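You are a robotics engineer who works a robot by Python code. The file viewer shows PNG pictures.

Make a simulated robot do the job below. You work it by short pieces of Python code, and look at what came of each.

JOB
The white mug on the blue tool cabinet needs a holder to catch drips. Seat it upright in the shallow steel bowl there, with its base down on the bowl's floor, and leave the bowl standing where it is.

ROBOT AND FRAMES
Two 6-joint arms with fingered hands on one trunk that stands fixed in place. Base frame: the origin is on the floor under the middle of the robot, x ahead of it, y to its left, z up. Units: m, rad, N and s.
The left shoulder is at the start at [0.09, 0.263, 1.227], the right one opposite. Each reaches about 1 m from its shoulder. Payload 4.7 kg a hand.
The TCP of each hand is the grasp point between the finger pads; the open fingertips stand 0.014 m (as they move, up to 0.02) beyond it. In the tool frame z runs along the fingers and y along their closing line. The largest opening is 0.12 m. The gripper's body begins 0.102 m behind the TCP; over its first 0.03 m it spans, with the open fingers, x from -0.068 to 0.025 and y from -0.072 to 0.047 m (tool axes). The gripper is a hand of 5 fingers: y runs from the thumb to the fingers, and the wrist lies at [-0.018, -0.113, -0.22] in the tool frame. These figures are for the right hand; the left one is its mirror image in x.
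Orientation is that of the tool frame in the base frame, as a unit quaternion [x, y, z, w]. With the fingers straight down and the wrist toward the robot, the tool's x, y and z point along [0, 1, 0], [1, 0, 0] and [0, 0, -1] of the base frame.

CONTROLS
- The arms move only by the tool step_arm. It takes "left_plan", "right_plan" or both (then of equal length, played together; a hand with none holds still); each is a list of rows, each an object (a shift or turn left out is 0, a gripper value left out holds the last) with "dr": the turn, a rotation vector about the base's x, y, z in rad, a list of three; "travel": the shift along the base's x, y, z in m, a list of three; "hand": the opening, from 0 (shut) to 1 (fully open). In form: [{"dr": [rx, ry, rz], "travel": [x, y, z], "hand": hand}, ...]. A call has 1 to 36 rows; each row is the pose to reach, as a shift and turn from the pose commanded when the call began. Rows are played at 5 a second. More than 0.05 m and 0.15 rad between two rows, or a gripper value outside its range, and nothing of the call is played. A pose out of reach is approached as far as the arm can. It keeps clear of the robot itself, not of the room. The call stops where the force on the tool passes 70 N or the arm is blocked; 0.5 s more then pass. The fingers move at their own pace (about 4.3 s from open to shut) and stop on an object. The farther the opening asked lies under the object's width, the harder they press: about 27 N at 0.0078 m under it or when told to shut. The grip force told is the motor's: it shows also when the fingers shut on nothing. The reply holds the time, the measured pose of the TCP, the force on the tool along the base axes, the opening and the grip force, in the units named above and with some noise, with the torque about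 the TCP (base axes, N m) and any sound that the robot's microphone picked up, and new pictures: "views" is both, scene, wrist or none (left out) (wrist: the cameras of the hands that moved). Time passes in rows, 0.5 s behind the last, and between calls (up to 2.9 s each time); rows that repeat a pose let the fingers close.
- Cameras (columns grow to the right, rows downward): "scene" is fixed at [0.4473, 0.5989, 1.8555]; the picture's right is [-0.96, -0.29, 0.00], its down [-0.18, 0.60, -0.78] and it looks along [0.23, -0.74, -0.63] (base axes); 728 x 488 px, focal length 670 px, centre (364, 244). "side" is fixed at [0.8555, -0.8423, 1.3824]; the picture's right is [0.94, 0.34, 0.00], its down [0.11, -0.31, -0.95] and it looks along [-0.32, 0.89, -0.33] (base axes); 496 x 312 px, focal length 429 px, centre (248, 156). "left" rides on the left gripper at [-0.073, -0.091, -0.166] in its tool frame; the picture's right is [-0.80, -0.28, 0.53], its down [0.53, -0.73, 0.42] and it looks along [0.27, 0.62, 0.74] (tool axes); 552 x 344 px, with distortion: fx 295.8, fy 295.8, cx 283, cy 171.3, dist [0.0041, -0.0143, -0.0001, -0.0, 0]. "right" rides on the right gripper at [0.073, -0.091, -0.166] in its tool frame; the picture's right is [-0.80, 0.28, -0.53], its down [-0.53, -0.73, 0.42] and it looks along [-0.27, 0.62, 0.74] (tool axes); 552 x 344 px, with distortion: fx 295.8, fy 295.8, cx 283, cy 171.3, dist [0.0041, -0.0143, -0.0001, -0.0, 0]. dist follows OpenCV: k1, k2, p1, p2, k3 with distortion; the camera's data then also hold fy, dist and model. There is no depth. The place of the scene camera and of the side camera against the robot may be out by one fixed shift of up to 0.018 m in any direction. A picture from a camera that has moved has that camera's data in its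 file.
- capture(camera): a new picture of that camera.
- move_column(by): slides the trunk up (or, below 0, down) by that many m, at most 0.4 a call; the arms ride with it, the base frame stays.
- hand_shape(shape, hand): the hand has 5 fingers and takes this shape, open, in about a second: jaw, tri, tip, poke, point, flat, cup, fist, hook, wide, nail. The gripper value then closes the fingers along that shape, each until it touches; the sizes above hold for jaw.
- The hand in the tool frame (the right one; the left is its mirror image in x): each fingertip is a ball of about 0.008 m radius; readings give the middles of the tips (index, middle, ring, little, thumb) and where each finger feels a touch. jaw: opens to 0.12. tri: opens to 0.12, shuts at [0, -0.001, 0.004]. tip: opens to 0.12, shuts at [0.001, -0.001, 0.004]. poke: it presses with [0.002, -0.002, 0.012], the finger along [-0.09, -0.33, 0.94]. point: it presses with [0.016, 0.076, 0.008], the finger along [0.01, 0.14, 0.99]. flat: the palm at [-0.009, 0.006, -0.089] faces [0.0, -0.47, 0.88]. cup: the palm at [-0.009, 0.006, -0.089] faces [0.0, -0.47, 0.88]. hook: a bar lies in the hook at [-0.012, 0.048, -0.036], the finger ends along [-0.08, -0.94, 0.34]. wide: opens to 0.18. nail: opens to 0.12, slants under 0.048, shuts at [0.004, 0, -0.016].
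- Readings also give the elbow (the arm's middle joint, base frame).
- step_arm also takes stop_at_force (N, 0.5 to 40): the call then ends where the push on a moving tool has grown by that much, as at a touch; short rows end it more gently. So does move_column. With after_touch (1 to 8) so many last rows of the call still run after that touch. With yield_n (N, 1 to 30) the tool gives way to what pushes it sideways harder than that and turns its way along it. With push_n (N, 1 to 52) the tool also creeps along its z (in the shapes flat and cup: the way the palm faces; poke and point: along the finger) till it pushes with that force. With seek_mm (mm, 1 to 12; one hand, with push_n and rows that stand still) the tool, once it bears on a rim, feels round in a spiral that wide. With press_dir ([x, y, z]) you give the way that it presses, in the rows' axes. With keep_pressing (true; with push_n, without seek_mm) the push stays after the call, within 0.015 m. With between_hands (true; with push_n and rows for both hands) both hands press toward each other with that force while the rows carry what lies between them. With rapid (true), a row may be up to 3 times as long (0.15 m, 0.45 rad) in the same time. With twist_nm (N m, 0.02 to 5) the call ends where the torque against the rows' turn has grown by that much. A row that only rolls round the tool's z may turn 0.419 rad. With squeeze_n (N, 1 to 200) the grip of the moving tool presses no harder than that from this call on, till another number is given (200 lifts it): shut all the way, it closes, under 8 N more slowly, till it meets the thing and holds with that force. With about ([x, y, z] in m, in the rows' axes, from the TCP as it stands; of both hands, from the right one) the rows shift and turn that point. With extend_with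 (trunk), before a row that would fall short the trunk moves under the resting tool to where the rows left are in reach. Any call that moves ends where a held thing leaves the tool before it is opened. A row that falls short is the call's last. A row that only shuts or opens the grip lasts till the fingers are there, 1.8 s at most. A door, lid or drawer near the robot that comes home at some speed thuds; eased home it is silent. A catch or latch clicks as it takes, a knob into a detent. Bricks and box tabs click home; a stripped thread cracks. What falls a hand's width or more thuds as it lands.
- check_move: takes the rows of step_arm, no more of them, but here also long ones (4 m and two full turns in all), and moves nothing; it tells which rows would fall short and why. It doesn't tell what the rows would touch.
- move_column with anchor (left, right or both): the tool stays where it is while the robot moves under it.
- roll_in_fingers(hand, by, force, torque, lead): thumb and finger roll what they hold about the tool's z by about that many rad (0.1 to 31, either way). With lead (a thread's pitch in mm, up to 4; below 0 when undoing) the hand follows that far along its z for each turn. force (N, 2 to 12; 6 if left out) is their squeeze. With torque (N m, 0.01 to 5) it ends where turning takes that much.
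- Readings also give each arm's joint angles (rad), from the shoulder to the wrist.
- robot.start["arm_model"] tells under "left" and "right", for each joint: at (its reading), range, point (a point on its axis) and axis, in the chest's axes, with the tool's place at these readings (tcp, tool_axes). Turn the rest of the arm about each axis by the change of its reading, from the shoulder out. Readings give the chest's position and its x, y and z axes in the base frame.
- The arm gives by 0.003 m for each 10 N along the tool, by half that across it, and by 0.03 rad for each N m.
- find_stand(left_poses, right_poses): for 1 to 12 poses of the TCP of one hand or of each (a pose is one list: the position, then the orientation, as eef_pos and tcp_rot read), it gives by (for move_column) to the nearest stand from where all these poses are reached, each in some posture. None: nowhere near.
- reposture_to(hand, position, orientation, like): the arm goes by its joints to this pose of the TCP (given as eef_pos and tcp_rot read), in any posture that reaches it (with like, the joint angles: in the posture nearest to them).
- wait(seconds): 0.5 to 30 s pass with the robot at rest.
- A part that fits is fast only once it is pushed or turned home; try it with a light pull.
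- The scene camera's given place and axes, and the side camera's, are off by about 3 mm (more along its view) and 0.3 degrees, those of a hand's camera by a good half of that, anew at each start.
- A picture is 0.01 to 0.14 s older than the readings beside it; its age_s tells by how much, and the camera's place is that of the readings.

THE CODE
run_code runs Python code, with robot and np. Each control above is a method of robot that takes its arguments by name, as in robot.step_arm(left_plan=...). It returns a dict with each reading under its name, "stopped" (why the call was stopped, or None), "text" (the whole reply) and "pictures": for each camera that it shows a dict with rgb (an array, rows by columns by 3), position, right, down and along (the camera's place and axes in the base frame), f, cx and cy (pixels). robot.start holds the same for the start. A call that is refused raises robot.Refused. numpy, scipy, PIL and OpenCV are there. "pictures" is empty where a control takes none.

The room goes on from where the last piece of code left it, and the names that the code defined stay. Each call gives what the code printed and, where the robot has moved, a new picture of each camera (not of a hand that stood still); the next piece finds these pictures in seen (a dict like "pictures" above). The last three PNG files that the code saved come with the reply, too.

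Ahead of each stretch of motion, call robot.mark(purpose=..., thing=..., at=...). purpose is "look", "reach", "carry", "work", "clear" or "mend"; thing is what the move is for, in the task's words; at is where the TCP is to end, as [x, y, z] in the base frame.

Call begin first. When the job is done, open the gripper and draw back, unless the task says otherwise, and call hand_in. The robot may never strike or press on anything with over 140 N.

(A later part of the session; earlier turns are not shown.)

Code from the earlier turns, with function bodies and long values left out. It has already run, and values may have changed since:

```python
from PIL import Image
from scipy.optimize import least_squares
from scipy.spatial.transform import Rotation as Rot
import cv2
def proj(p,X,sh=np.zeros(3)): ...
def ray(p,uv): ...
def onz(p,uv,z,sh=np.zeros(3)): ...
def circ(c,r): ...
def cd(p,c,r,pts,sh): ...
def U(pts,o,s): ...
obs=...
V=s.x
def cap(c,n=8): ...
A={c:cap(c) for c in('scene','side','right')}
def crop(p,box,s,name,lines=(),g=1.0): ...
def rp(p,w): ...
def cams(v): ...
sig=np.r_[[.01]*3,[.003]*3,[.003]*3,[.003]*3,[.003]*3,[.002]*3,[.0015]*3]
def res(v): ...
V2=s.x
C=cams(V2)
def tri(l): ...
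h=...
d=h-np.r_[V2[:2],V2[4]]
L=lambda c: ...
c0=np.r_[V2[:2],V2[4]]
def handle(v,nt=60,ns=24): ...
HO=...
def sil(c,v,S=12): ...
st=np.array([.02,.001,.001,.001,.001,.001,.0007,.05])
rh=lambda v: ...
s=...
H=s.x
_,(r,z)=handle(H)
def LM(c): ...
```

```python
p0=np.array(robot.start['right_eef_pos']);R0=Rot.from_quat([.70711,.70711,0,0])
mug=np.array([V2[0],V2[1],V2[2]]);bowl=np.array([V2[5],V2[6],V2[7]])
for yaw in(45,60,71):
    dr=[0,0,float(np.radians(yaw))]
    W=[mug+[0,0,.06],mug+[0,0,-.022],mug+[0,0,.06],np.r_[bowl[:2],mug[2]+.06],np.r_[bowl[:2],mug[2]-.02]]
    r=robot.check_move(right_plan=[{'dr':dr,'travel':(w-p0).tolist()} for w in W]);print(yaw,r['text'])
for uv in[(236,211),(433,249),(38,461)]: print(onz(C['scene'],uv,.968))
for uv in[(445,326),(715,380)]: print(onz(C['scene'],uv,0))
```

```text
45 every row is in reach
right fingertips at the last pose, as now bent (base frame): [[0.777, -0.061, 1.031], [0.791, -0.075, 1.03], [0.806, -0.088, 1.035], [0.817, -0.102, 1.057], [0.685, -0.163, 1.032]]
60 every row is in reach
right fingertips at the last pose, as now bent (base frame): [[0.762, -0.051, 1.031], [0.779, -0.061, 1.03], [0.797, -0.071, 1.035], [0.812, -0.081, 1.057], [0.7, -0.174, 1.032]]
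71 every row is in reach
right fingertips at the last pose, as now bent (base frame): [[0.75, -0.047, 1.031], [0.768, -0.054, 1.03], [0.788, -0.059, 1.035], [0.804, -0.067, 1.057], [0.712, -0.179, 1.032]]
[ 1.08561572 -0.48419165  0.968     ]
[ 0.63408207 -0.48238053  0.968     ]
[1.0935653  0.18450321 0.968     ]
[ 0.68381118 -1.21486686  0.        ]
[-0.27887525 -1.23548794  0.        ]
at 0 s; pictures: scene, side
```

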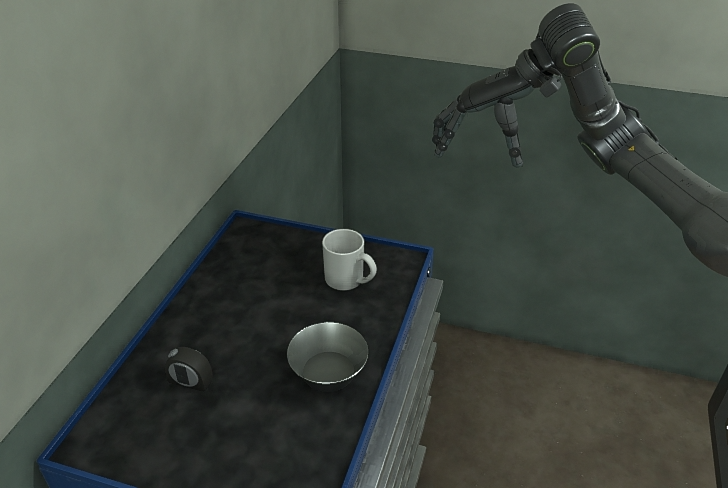

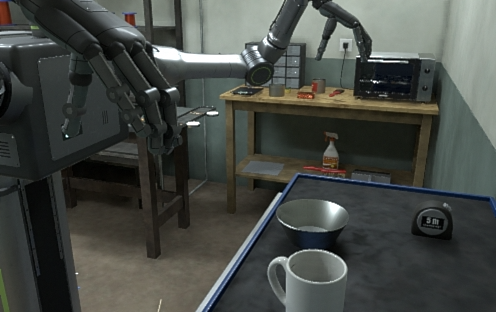

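```python
yaw=np.radians(70);Rg=Rot.from_rotvec([0,0,yaw])*R0
g=mug+[0,0,-.022]-Rg.apply([-.002,-.001,0])
def ease(n): 
    t=np.arange(1,n+1)/n; return t*t*(3-2*t)
def bez(Pts,t):
    Q=np.array(Pts,float)
    while len(Q)>1: Q=Q[:-1]*(1-t)+Q[1:]*t
    return Q[0]
pre=g+[0,0,.065]
rows=[{'travel':(bez([p0,np.r_[pre[:2],pre[2]+.07]*.85+p0*.15,pre],t)-p0).tolist(),'dr':[0,0,float(yaw*t)],'hand':1} for t in ease(15)]
print(max(np.linalg.norm(np.diff([[0,0,0]]+[r['travel'] for r in rows],axis=0),axis=1)))
ck=robot.check_move(right_plan=rows);print(ck['text'])
if 'every row is in reach' in ck['text']:
    robot.mark(purpose='reach',thing='white mug',at=g.tolist())
    robot.hand_shape(shape='tri',hand='right')
    r=robot.step_arm(right_plan=rows);print(r['text']);print(pre)
```

```text
0.031050763064183282
every row is in reach
right fingertips at the last pose, as now bent (base frame): [[0.8, -0.282, 1.094], [0.818, -0.289, 1.093], [0.838, -0.295, 1.098], [0.854, -0.303, 1.12], [0.759, -0.413, 1.095]]
t: 5.0
left_eef_pos: [0.6887, 0.4961, 1.2358]
left_tcp_rot: [0.707, 0.707, -0.001, -0.001]
left_ft_force: [0.0, 0.5, -0.1]
left_torque: [0.0, -0.02, -0.03]
left_grip_width: 0.1196
left_finger_force: 0.2
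left_shape: jaw
left_fingertips: [[-0.0074, 0.0673, 0.004], [0.0125, 0.0672, 0.0046], [0.0335, 0.0694, -0.0002], [0.0508, 0.0667, -0.0219], [0.0001, -0.0698, 0.0034]]
left_joint angles: [1.075, 1.019, 0.0, 1.55, 0.97, -1.951, 0.267]
left_elbow: [0.3893, 0.5669, 1.1919]
right_eef_pos: [0.7825, -0.3496, 1.099]
right_tcp_rot: [0.174, 0.985, 0.0, -0.001]
right_ft_force: [0.3, 0.2, 0.3]
right_torque: [-0.01, 0.04, -0.04]
right_grip_width: 0.1187
right_finger_force: 0.1
right_shape: tri
right_fingertips: [[0.0104, 0.0677, 0.0032], [-0.0103, 0.0684, 0.0055], [-0.0297, -0.0086, -0.0661], [-0.043, -0.0097, -0.0731], [-0.0003, -0.0694, 0.0015]]
right_joint angles: [1.182, 0.648, 0.0, 0.958, 1.162, -1.887, -0.946]
right_elbow: [0.4719, -0.4374, 1.1544]
right joints allow a turn about the tool's z of: [1.571, -0.349]
trunk travel left (down, up): [-0.693, 0.247]
chest position: [0.0066, 0.0006, 1.2165]
chest axes: [[1.0, 0.0, -0.0053], [0.0, 1.0, -0.0005], [0.0053, 0.0005, 1.0]]
[ 0.78416227 -0.34726605  1.09795175]
at 5 s; pictures: scene, right, side
```

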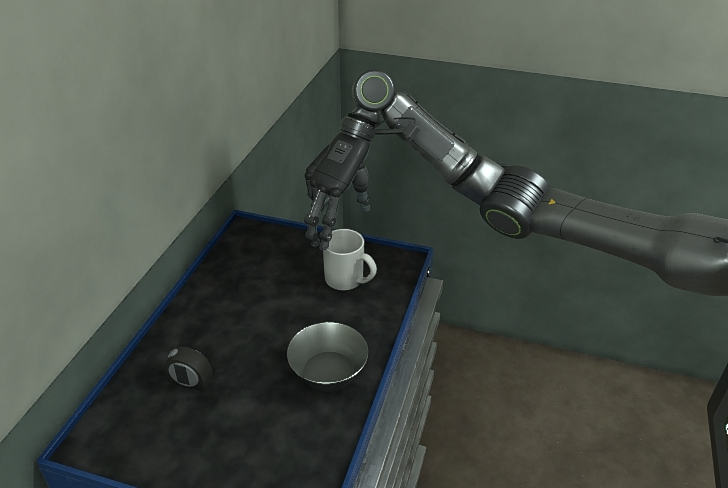

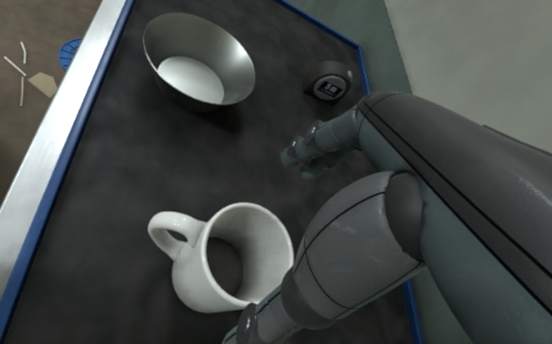

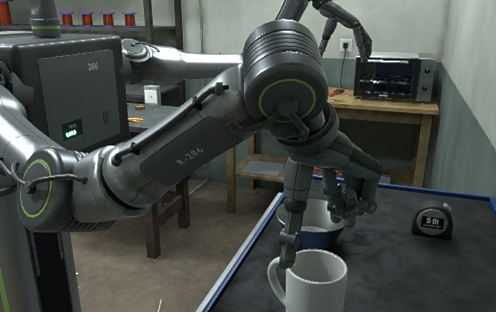

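```python
A['r2']=cap('right')
p=A['r2'];print({k:np.round(p[k],4) for k in('position','right','down','along')})
C['r2']=p
crop(p,(140,192,305,322),7,'a.png',LM('r2')[:2],g=.8)
crop(p,(135,5,265,120),8,'b.png',L('r2'),g=.6)
```

```text
{'position': array([ 0.6839, -0.4086,  1.2654]), 'right': array([ 0.8527, -0.0138,  0.5222]), 'down': array([ 0.2458, -0.8715, -0.4244]), 'along': array([ 0.4609,  0.4902, -0.7398])}
at 5 s; pictures: a.png, b.png
```

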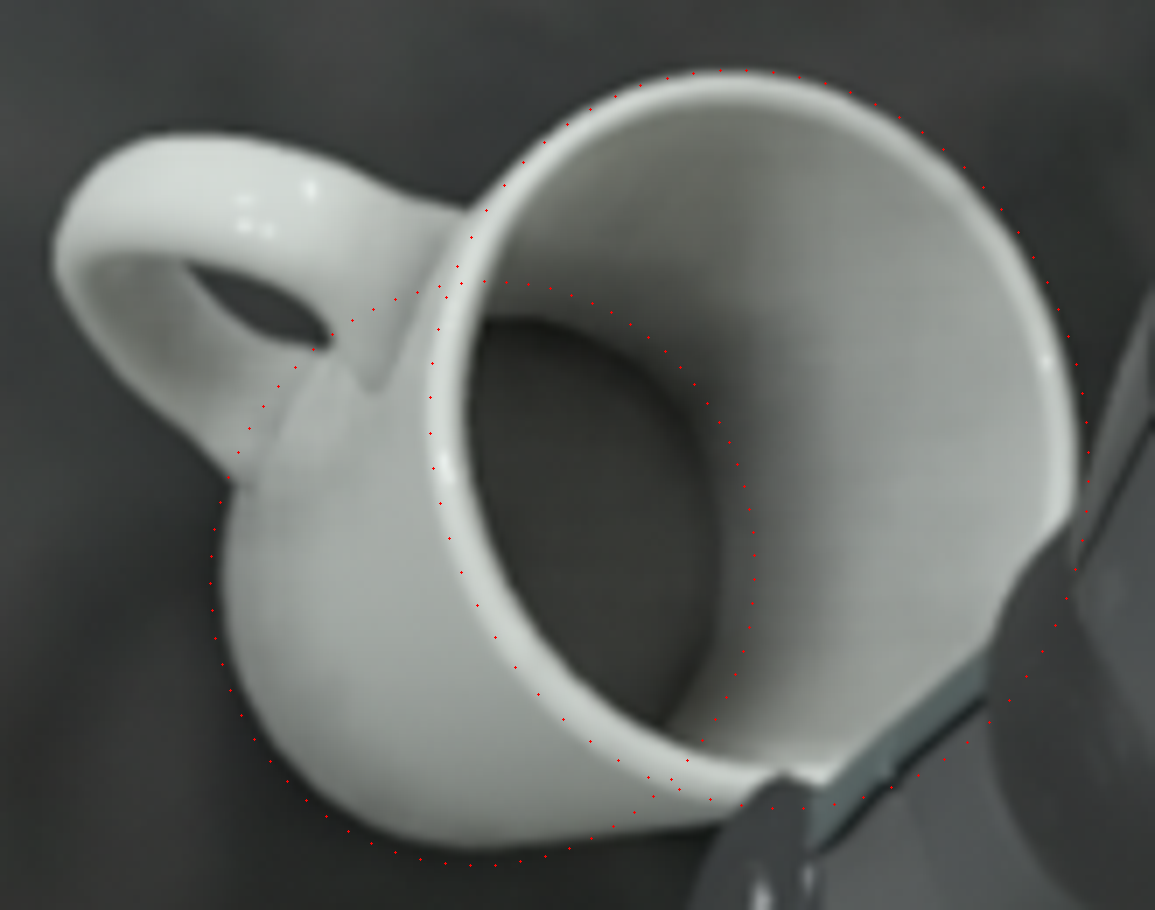

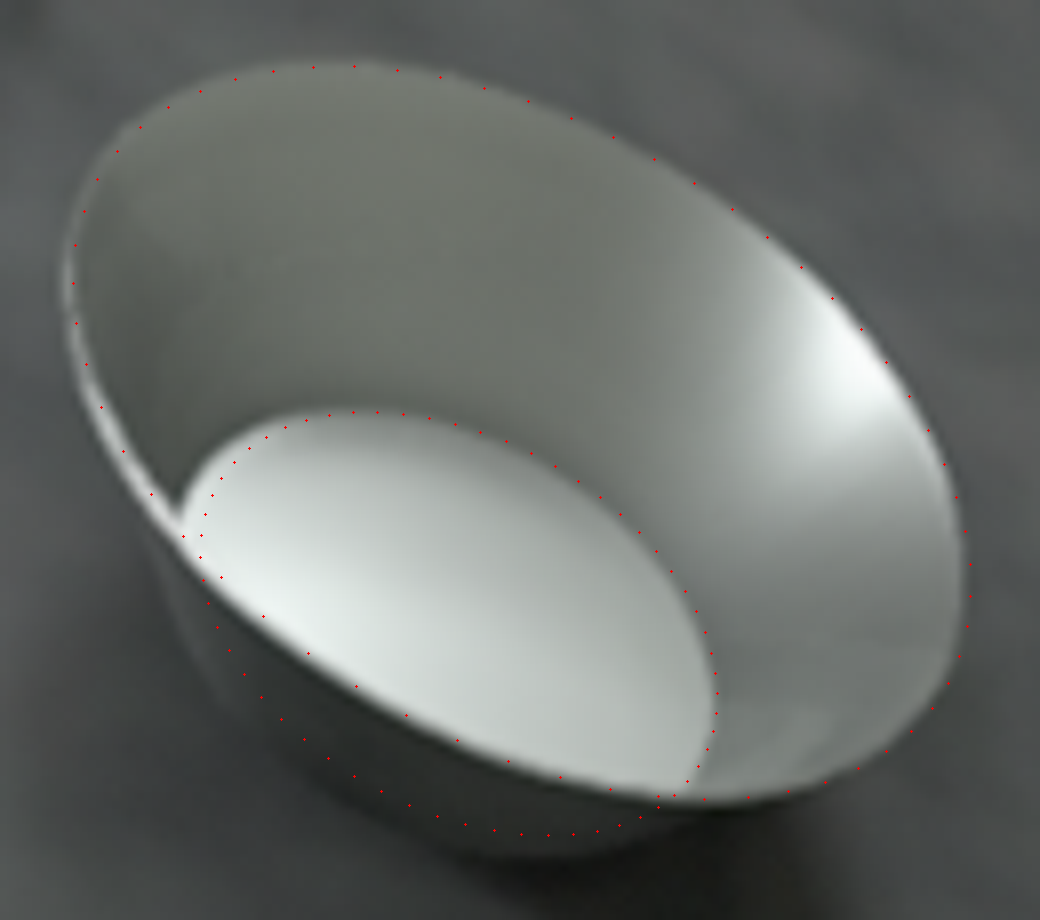

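```python
obs['mugrim']['r2']=U([(730,68),(590,105),(500,180),(445,280),(425,400),(445,545),(515,675),(620,765),(720,800),(860,100),(960,170),(1040,290),(1078,450)],(140,192),7)
obs['mugbase']['r2']=U([(222,590),(245,700),(310,790),(400,838),(480,850)],(140,192),7)
obs['bowlrim']['r2']=U([(330,58),(200,82),(115,140),(60,280),(85,405),(165,528),(300,660),(500,766),(710,805),(860,762),(945,680),(966,570),(935,435),(835,297),(655,155),(490,85)],(135,5),8)
obs['bowlfloor']['r2']=U([(183,505),(215,452),(280,417),(360,407),(500,438),(620,512),(690,605),(714,700),(700,770)],(135,5),8)
def cams(v):
    sh=v[10:13];C={}
    for i,c in enumerate(('scene','side')):
        q=rp(A[c],v[13+6*i:16+6*i]);q['position']=np.array(q['position'])+v[16+6*i:19+6*i]+sh;C[c]=q
    for c in A:
        if c.startswith('r'): C[c]=hc(A[c],v)
    return C
def hc(p,v):
    M=np.c_[p['right'],p['down'],p['along']];q=rp(p,M@v[25:28]);q['position']=np.array(p['position'])+M@v[28:31];return q
def res(v):
    mx,my,mz,mr,tz,bx,by,bz,br,fr=v[:10];C=cams(v)
    G={'mugrim':((mx,my,mz),mr),'mugbase':((mx,my,tz),v[31]),'bowlrim':((bx,by,bz),br),'bowlfloor':((bx,by,v[32]),fr)}
    r=[cd(C[c],*G[k],pts,np.zeros(3)) for k in obs for c,pts in obs[k].items()]
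    return np.r_[np.concatenate(r)/0.5,v[10:31]/sig]
s=least_squares(res,np.r_[V2,.039,.965],jac=lambda v:np.array([(res(v+e*2e-4)-res(v-e*2e-4))/4e-4 for e in np.eye(33)]).T)
np.set_printoptions(suppress=True,linewidth=160)
print(np.round(s.x,4),np.round(s.fun,1)); print(np.round(np.sqrt(np.diag(np.linalg.inv(s.jac.T@s.jac))),4))
V3=s.x;C=cams(V3);c0=np.r_[V3[:2],V3[4]]
HO['r2']=U([(300,150),(200,132),(120,148),(70,200),(52,260),(75,315),(130,385),(190,440),(230,268),(290,292),(230,312),(275,338)],(140,192),7)
def handle(v,nt=60,ns=24):
    from scipy.interpolate import CubicSpline
    a,w,t=v[:3];k=np.linspace(-np.pi/2,np.pi/2,len(v)-3)
    e=np.array([np.cos(a),np.sin(a),0]);n=np.array([-np.sin(a),np.cos(a),0])
    u=np.linspace(-np.pi/2,np.pi/2,nt);rho=CubicSpline(k,v[3:],bc_type='natural')(u)
    r=.039+rho*np.cos(u);z=.046+rho*np.sin(u)
    dr=np.gradient(r);dz=np.gradient(z);l=np.hypot(dr,dz);nr=dz/l;nz=-dr/l
    ph=np.linspace(0,2*np.pi,ns,endpoint=False)
    R=r[:,None]+t*nr[:,None]*np.cos(ph);Z=z[:,None]+t*nz[:,None]*np.cos(ph);W=w*np.sin(ph)+0*R
    return c0+R[...,None]*e+W[...,None]*n+Z[...,None]*np.array([0,0,1.]),(r+t*nr,z+t*nz)
st=np.r_[.015,.0007,.0007,[.001]*7]
rh=lambda v:np.r_[np.concatenate([sil(c,v) for c in HO]),np.diff(v[3:],2)/.006]
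s=least_squares(rh,np.r_[np.radians(162),.008,.004,[.032]*7],x_scale=st,jac=lambda v:np.array([(rh(v+e*st)-rh(v-e*st))/(2*e@st) for e in np.eye(10)]).T,max_nfev=25)
H=s.x;print(np.degrees(H[0]),np.round(H,4),np.round(s.fun,1))
_,(r_,z_)=handle(H)
for a,b in zip(r_[:36:2],z_[:36:2]): print(round(b*1000,1),round(a*1000,1),'wall',round(1000*(V3[9]+(V3[8]-.0015-V3[9])*b/(V3[7]-V3[32])),1))
```

```text
[ 0.7845 -0.3495  1.0558  0.0403  0.9644  0.7342 -0.1137  1.0108  0.0686  0.0444  0.0066  0.0004 -0.0006 -0.0025  0.0007  0.0027  0.0002 -0.      0.0024
 -0.0014  0.0001 -0.0023  0.0003  0.0001 -0.0024 -0.0025  0.0006 -0.0018 -0.0001 -0.0003  0.0001  0.0387  0.9621] [ 0.2 -0.5 -0.6 -0.7 -0.  -0.3  0.  -0.1  0.3 -1.2 -0.4 -0.6 -0.4 -0.6 -0.4 -0.1  0.3 -1.2 -1.7 -0.8 -0.8 -2.7 -0.3  0.5 -0.3  0.1 -0.1  0.1  0.9  0.4  0.2
  0.2  0.7  0.3  0.2  1.   1.  -0.2 -0.2  0.6  0.6 -0.6 -0.6 -0.1  1.1 -0.1 -0.7  0.1 -0.1  0.4 -0.9  0.2  0.6 -0.1  2.6  0.1  1.2 -0.1 -0.5  1.2 -0.1 -0.7
 -1.1 -0.4 -0.  -1.3 -1.2  1.9  0.1  0.1  0.4  2.3 -0.3  0.5  1.  -0.1 -1.1 -0.3 -1.3 -1.1 -1.4  0.5 -0.1  0.1 -1.4 -0.7 -0.5  0.   0.2  0.7  0.1 -0.3  1.6
 -0.4  1.2 -0.3  1.2  0.6 -0.1  0.7 -0.4 -1.1 -0.6 -0.4 -0.7 -1.3 -0.4  0.5  0.2  0.7  0.  -0.1 -0.8  0.2  0.9  0.1 -0.   0.8 -0.5  0.  -0.8  0.1  0.  -0.8
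 -1.2  0.3 -0.9 -0.1 -0.2  0. ]
[0.0005 0.0005 0.0018 0.0002 0.002  0.0004 0.0006 0.0018 0.0002 0.0003 0.0026 0.003  0.0033 0.0023 0.0025 0.002  0.0026 0.0028 0.0027 0.0021 0.0027 0.0022
 0.0025 0.0028 0.0026 0.0016 0.0013 0.0015 0.001  0.0009 0.0012 0.0005 0.0019]
161.52981593089893 [2.8192 0.0075 0.005  0.0323 0.0296 0.0279 0.0313 0.0353 0.0358 0.031 ] [-0.3 -0.6 -0.4 -0.4 -0.4 -0.1 -0.1  0.1  0.  -0.2 -0.2 -0.2 -0.2 -0.4 -0.3  0.3  0.5  0.2 -0.4 -0.2  0.1  0.6  0.1  0.6  0.1 -0.1 -0.2 -0.   0.5 -1.2  0.4
 -0.1  0.   0.1 -0.5 -0.5  0.4  1.1  1.1  0.3  0.2 -0.1  0.3 -0.1  0.1  0.1 -0.9  0.4  0.  -0.1 -0.9  0.2  0.9  0.1 -0.6 -0.9]
8.8 39.9 wall 48.5
9.6 43.7 wall 48.9
10.8 47.4 wall 49.4
12.5 51.0 wall 50.2
14.4 54.3 wall 51.1
16.8 57.3 wall 52.2
19.3 59.9 wall 53.4
22.0 62.2 wall 54.6
24.6 64.2 wall 55.9
27.2 65.9 wall 57.1
29.8 67.6 wall 58.3
32.4 69.3 wall 59.5
35.2 71.0 wall 60.8
38.4 72.7 wall 62.3
41.8 74.1 wall 63.9
45.6 75.3 wall 65.7
49.7 76.1 wall 67.6
53.9 76.3 wall 69.5
at 5 s; pictures: none, as the robot has not moved
```

```python
mug=V3[:3].copy();bowl=V3[5:8].copy()
cur=np.array(r['right_eef_pos'])
g=np.r_[mug[:2],1.035]-Rg.apply([0,-.001,0])
d=g-cur
rows=[{'travel':(d*t).tolist(),'hand':float(1-.12*t)} for t in ease(7)]+[{'travel':d.tolist(),'hand':0.5}]*3
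robot.mark(purpose='reach',thing='white mug',at=g.tolist())
r=robot.step_arm(right_plan=rows,squeeze_n=20)
def show(r): print('\n'.join(l for l in r['text'].split('\n') if not l.startswith(('left','chest','trunk'))))
show(r)
```

```text
t: 8.8
right_eef_pos: [0.7853, -0.3455, 1.0337]
right_tcp_rot: [0.174, 0.985, 0.001, -0.001]
right_ft_force: [-0.3, 0.5, 0.8]
right_mean force: [0.13, -0.37, -0.04]
right_torque: [0.06, -0.02, 0.0]
right_grip_width: 0.0697
right_finger_force: 20.4
right_shape: tri
right_fingertips: [[0.0114, 0.0409, 0.0044], [-0.0115, 0.0413, 0.0043], [-0.0294, -0.0081, -0.0762], [-0.0429, -0.0084, -0.0814], [-0.0004, -0.0478, 0.004]]
right_touch: [[0.0087, 0.0353, 0.0054], [-0.0079, 0.036, 0.004], -, -, [-0.0005, -0.0425, 0.0035]]
right_joint angles: [1.087, 0.614, 0.0, 0.983, 1.141, -1.819, -0.99]
right_elbow: [0.4651, -0.4361, 1.1158]
right joints allow a turn about the tool's z of: [1.92, -0.524]
at 9 s; pictures: scene, right, side
```

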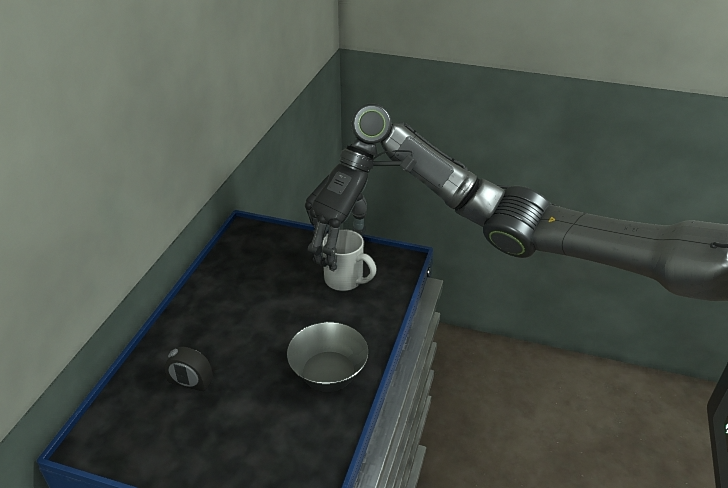

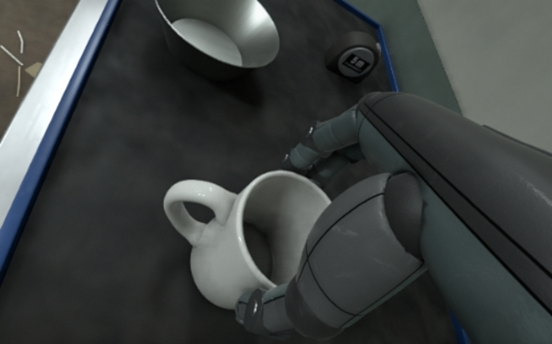

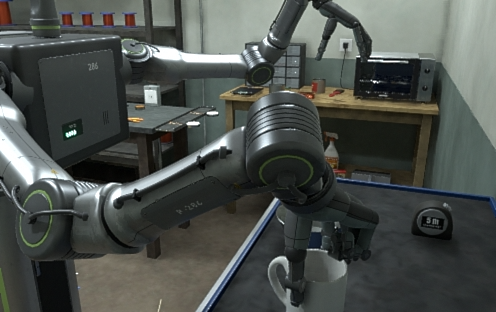

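```python
A['r3']=cap('right',4);G_r=r
cur=np.array(r['right_eef_pos']);zg=cur[2]
eh=np.array([np.cos(H[0]),np.sin(H[0]),0])
tgt=np.r_[bowl[:2],zg+.002]-.0068*eh-Rg.apply([0,-.003,0])
over=tgt+[0,0,.05]
Pts=[cur,cur+[0,0,.07],cur+[0,0,.115],np.r_[over[:2],zg+.115],np.r_[over[:2],zg+.09],over]
tt=(np.arange(1,19)/18);tt=.5*tt+.5*ease(18)
rows=[{'travel':(bez(Pts,t)-cur).tolist()} for t in tt]
print(np.round([x['travel'] for x in rows],3))
robot.mark(purpose='carry',thing='white mug',at=tgt.tolist())
r=robot.step_arm(right_plan=rows);show(r);print(over)
```

```text
[[-0.     0.     0.011]
 [-0.     0.001  0.024]
 [-0.001  0.003  0.038]
 [-0.002  0.009  0.053]
 [-0.004  0.02   0.066]
 [-0.007  0.037  0.078]
 [-0.011  0.059  0.088]
 [-0.016  0.086  0.095]
 [-0.022  0.116  0.099]
 [-0.027  0.146  0.099]
 [-0.032  0.173  0.098]
 [-0.037  0.196  0.094]
 [-0.04   0.212  0.088]
 [-0.042  0.223  0.08 ]
 [-0.043  0.229  0.073]
 [-0.043  0.232  0.065]
 [-0.044  0.232  0.058]
 [-0.044  0.232  0.052]]
t: 12.8
right_eef_pos: [0.7414, -0.1143, 1.0859]
right_tcp_rot: [0.174, 0.985, 0.0, -0.001]
right_ft_force: [-1.3, 0.6, -3.4]
right_torque: [0.03, 0.01, 0.03]
right_grip_width: 0.0697
right_finger_force: 19.8
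right_shape: tri
right_fingertips: [[0.0101, 0.0411, 0.0048], [-0.0115, 0.0413, 0.0043], [-0.0292, -0.0065, -0.0774], [-0.0445, -0.0072, -0.0834], [-0.0004, -0.0478, 0.004]]
right_touch: [[0.009, 0.035, 0.0045], [-0.0083, 0.0359, 0.0038], -, -, [0.0004, -0.041, 0.0036]]
right_joint angles: [1.134, 0.283, 0.0, 1.361, 0.96, -1.923, -0.545]
right_elbow: [0.4934, -0.3023, 1.0822]
right joints allow a turn about the tool's z of: [0.873, -0.349]
[ 0.74171763 -0.1130523   1.0857    ]
at 13 s; pictures: scene, right, side
```

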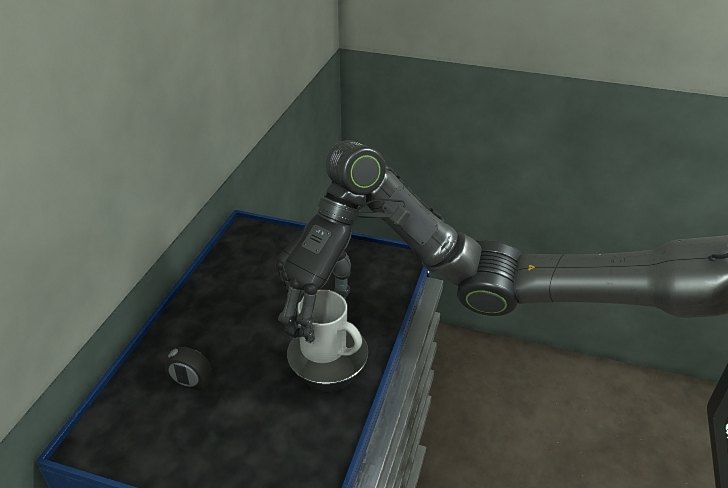

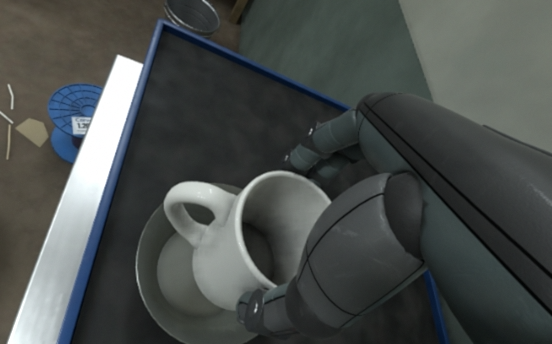

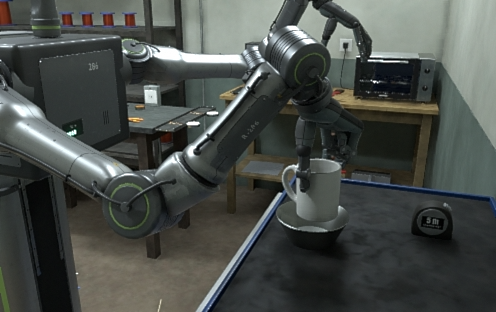

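```python
B={c:cap(c,5) for c in('right','scene','side')}
Cn={'right':hc(B['right'],V3)}
for c in('scene','side'): Cn[c]=dict(C[c],rgb=B[c]['rgb'])
cur=np.array(r['right_eef_pos']);mc=cur+Rg.apply([0,-.003,0]);dz=cur[2]-zg
def OV(p,mc,dz): return [proj(p,circ((mc[0],mc[1],V3[2]+dz),V3[3]))[::10],proj(p,circ((mc[0],mc[1],V3[4]+dz),V3[31]))[::10],proj(p,circ(V3[5:8],V3[8]))[::8],proj(p,circ((V3[5],V3[6],V3[32]),V3[9]))[::10]]
crop(Cn['right'],(125,160,340,344),5,'a.png',OV(Cn['right'],mc,dz),g=.7)
crop(Cn['scene'],(275,280,378,396),9,'b.png',OV(Cn['scene'],mc,dz),g=.7)
crop(Cn['side'],(268,150,360,256),9,'c.png',OV(Cn['side'],mc,dz),g=.7)
print(mc,mc[:2]-bowl[:2])
```

```text
[ 0.74037394 -0.11711908  1.0859    ] [ 0.00613209 -0.00340201]
at 13 s; pictures: a.png, b.png, c.png
```

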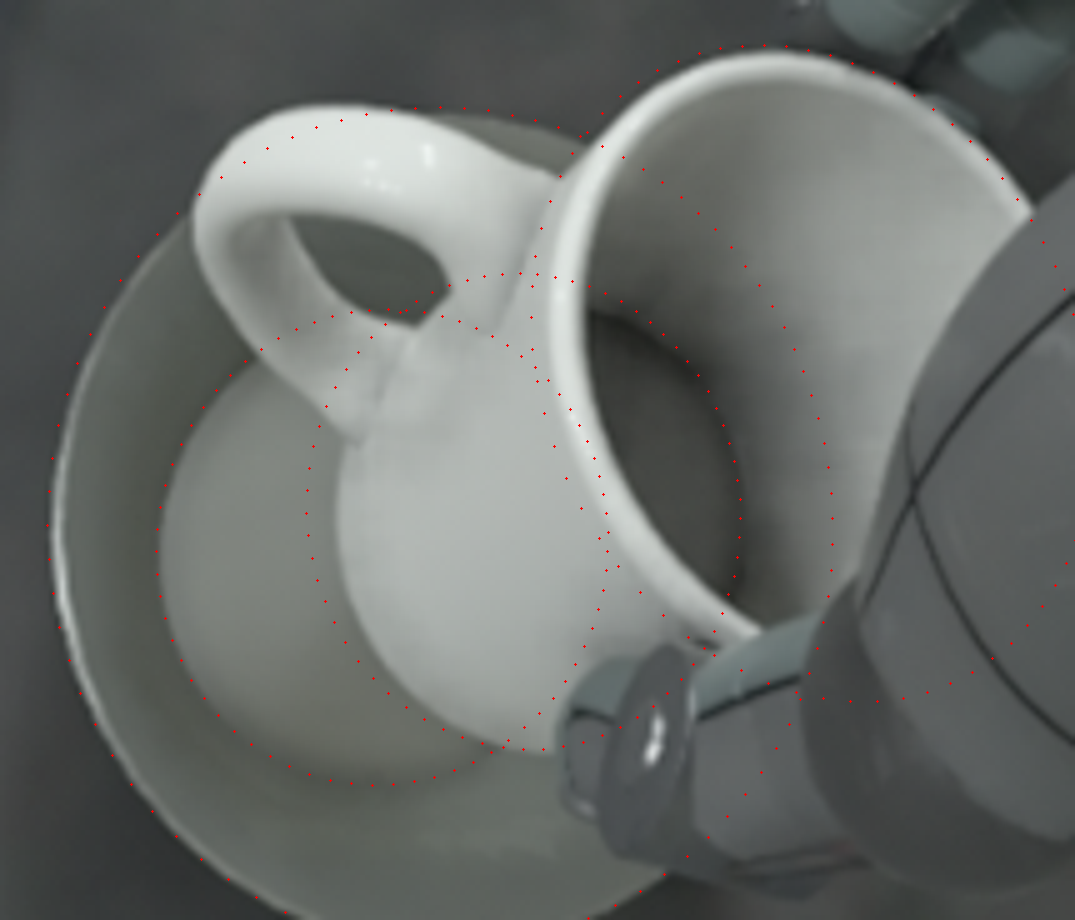

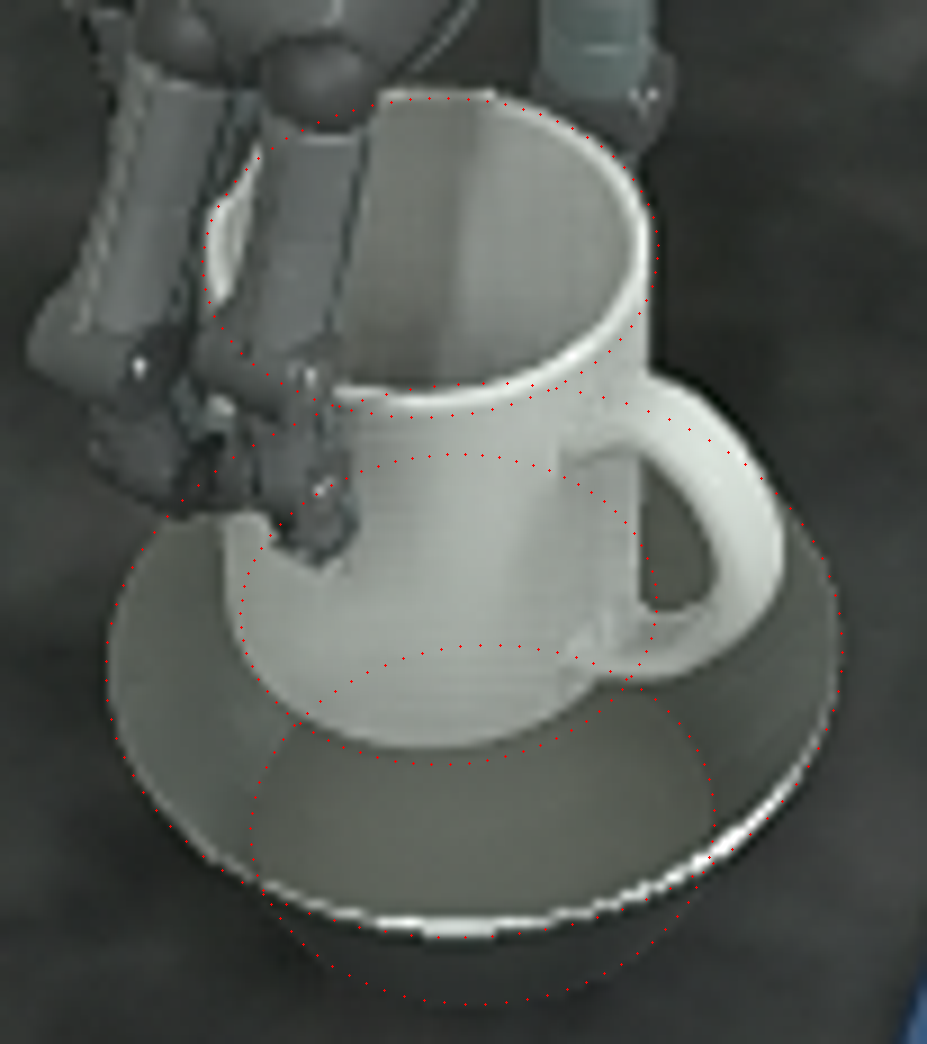

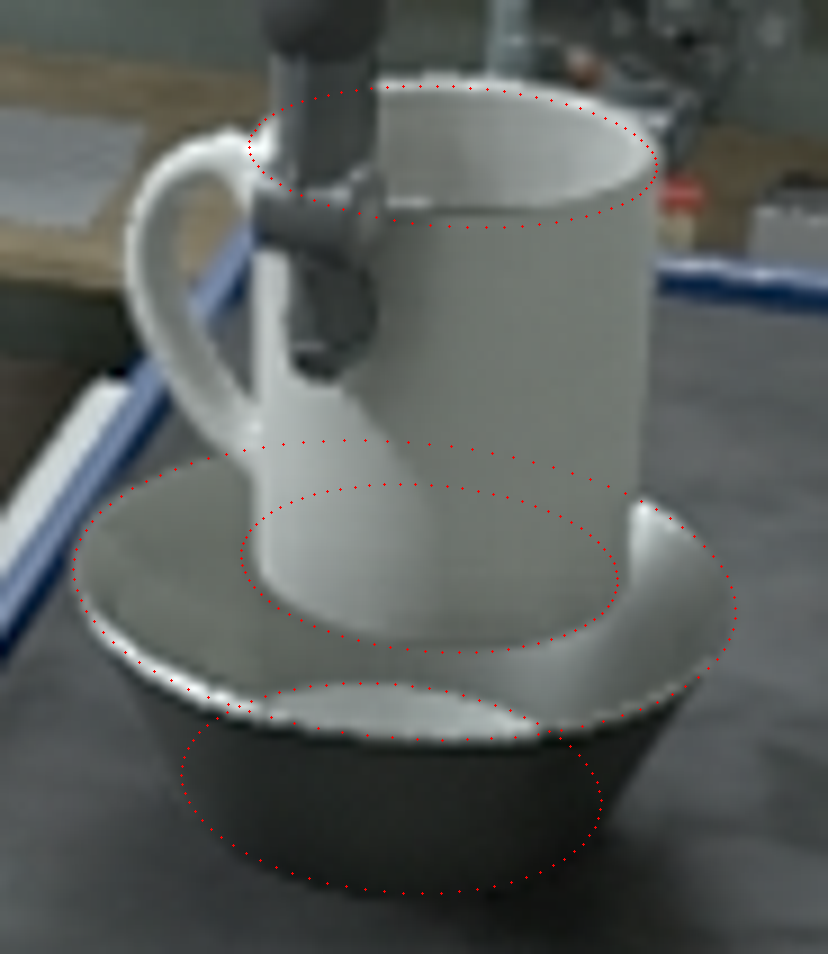

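```python
o2={'rim':{'right':U([(775,50),(690,68),(620,118),(570,200),(550,300),(562,410),(605,515),(670,600),(880,75),(970,140),(1025,200)],(125,160),5),
 'scene':U([(440,88),(560,115),(630,175),(653,245),(620,335),(540,390),(430,410),(345,398),(207,250)],(275,280),9),
 'side':U([(440,73),(560,88),(630,118),(660,157),(610,198),(500,215),(400,210)],(268,150),9)},
 'base':{'right':U([(335,510),(350,610),(395,685),(460,735),(530,753)],(125,160),5),
 'scene':U([(430,749),(330,733),(260,680),(530,728),(580,697)],(275,280),9),
 'side':U([(290,597),(360,628),(450,642),(540,637),(605,610)],(268,150),9)}}
hh=V3[2]-V3[4]
def mcirc(v,k):
    R=Rot.from_rotvec([v[3],v[4],0])
    return v[:3]+R.apply(circ((0,0,0),V3[3]) if k=='rim' else circ((0,0,-v[5]),v[6]))
def fitm(o2,Cn,x0):
    def rs(v):
        out=[]
        for k in o2:
            for c,pts in o2[k].items():
                q=proj(Cn[c],mcirc(v,k)).astype('float32')
                out+=[cv2.pointPolygonTest(q,(float(a),float(b)),True) for a,b in pts]
        return np.r_[out,(v[5]-hh)/.003,(v[6]-V3[31])/.002]
    s=least_squares(rs,x0,jac=lambda v:np.array([(rs(v+e*2e-4)-rs(v-e*2e-4))/4e-4 for e in np.eye(7)]).T)
    v=s.x;base=v[:3]+Rot.from_rotvec([v[3],v[4],0]).apply([0,0,-v[5]])
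    print(np.round(v,4),'tilt deg',np.degrees(v[3:5]).round(1),'base',base.round(4),'off',(base[:2]-bowl[:2]).round(4),np.round(s.fun,1));return v
M=fitm(o2,Cn,np.r_[mc[:2],V3[2]+dz,0,0,hh,V3[31]])
p3=hc(A['r3'],V3)
crop(p3,(125,160,340,344),5,'a.png',OV(p3,V3[:2],0)[:2],g=.7)
```

```text
[ 0.7421 -0.1176  1.1094 -0.0161 -0.0107  0.0908  0.0378] tilt deg [-0.9 -0.6] base [ 0.743  -0.1191  1.0186] off [ 0.0088 -0.0053] [ 0.   0.2  0.3  0.3  0.2  0.1  0.3  0.7  0.4  1.4  1.2  0.2 -0.1 -0.1 -0.3 -0.8 -0.6  0.1  0.6  1.4 -1.3 -1.1 -0.4  0.6  0.7  0.4  0.3  0.7  0.1 -0.2 -0.2
  0.4 -0.4 -0.9 -0.7 -0.2  0.   0.4  0.3  0.3  0.1  0.1 -0.2 -0.5]
at 13 s; pictures: a.png
```

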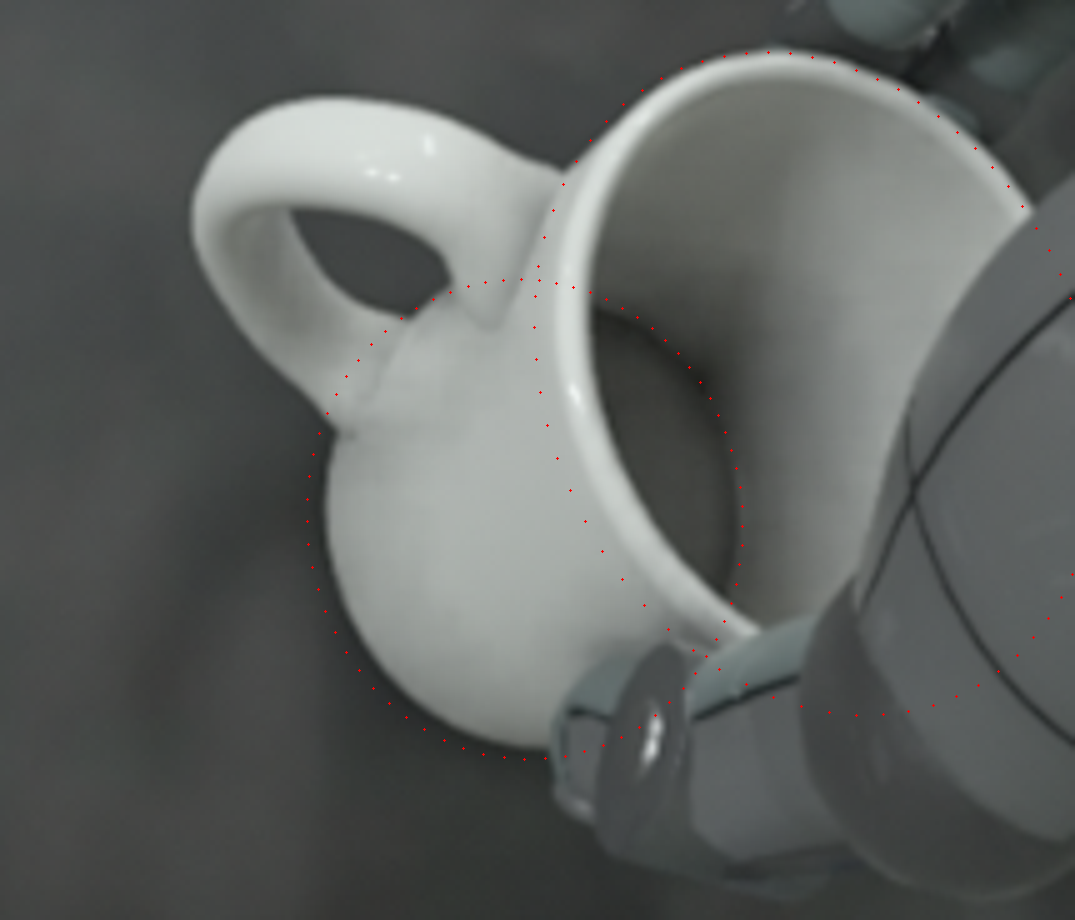

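```python
zs=[.005,.01,.015,.02,.025,.03,.035,.04,.044,.047,.049,.0505,.052,.0535,.055,.0565,.058]
rows=[]
for z in zs:
    t=min(1,z/.025);rows.append({'travel':[-.0012*t,.0017*t,-z],'dr':[.013*t,.010*t,0]})
robot.mark(purpose='carry',thing='white mug',at=(cur+[-.0012,.0017,-.052]).tolist())
r=robot.step_arm(right_plan=rows,stop_at_force=3.2);show(r);print(r['stopped'])
```

```text
t: 15.9
right_eef_pos: [0.7404, -0.1125, 1.0396]
right_tcp_rot: [0.174, 0.985, 0.006, -0.007]
right_ft_force: [-0.4, 0.1, -2.1]
right_torque: [0.05, 0.05, 0.03]
right_grip_width: 0.0697
right_finger_force: 19.7
right_shape: tri
right_fingertips: [[0.0101, 0.0411, 0.0048], [-0.0115, 0.0413, 0.0043], [-0.0292, -0.0065, -0.0774], [-0.0445, -0.0072, -0.0834], [-0.0008, -0.0473, 0.0041]]
right_touch: [[0.0093, 0.0343, 0.0059], [-0.0082, 0.0362, 0.0043], -, -, [0.0003, -0.0411, 0.0047]]
right_joint angles: [1.054, 0.258, 0.0, 1.375, 0.934, -1.88, -0.585]
right_elbow: [0.4773, -0.3018, 1.0501]
right joints allow a turn about the tool's z of: [1.222, -0.524]
stopped in row 13 (right hand): the force on the tool changed by as much as was asked; the commanded pose now lies on the row's line, as far along as the tool got
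stopped in row 13 (right hand): the force on the tool changed by as much as was asked; the commanded pose now lies on the row's line, as far along as the tool got
at 16 s; pictures: scene, right, side
```

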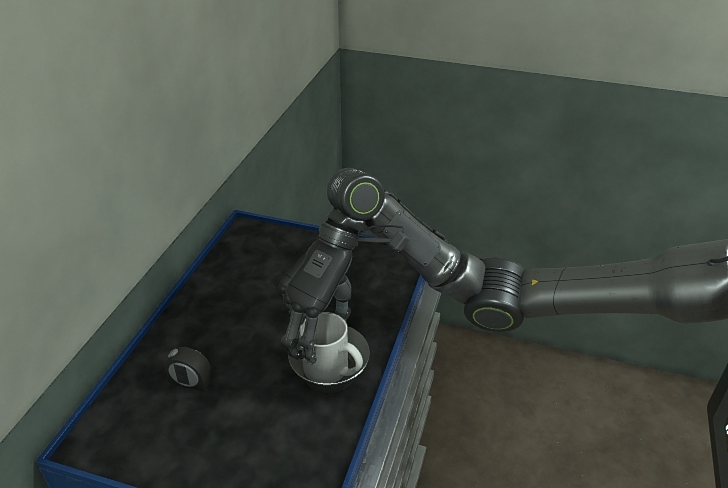

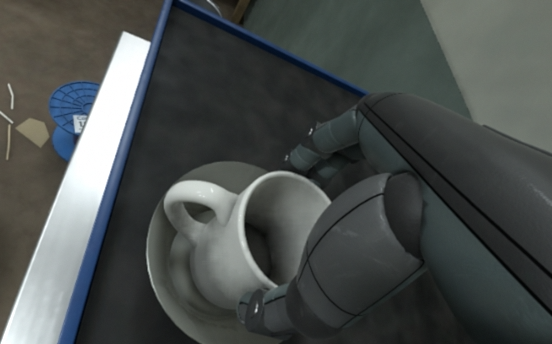

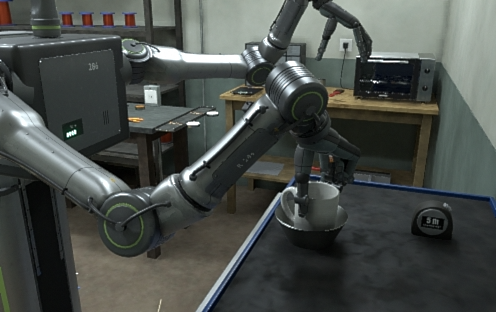

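```python
def look():
    B={c:cap(c,5) for c in('right','scene','side')}
    Cn={'right':hc(B['right'],V3)}
    for c in('scene','side'): Cn[c]=dict(C[c],rgb=B[c]['rgb'])
    return Cn
Cn=look()
rr=[robot.capture(camera='side') for i in range(10)]
print([ (x.get('right_ft_force'),x.get('right_torque'),x.get('right_eef_pos'),x.get('t')) for x in rr][:4])
cur=np.array(r['right_eef_pos']);mc=cur+Rg.apply([-.0015,-.003,0]);dz=cur[2]-zg+.0014
crop(Cn['right'],(125,150,340,344),5,'a.png',OV(Cn['right'],mc,dz),g=.7)
crop(Cn['scene'],(275,295,378,400),9,'b.png',OV(Cn['scene'],mc,dz),g=.7)
crop(Cn['side'],(268,170,360,260),10,'c.png',OV(Cn['side'],mc,dz),g=.7)
```

```text
[(None, None, None, None), (None, None, None, None), (None, None, None, None), (None, None, None, None)]
at 16 s; pictures: a.png, b.png, c.png
```

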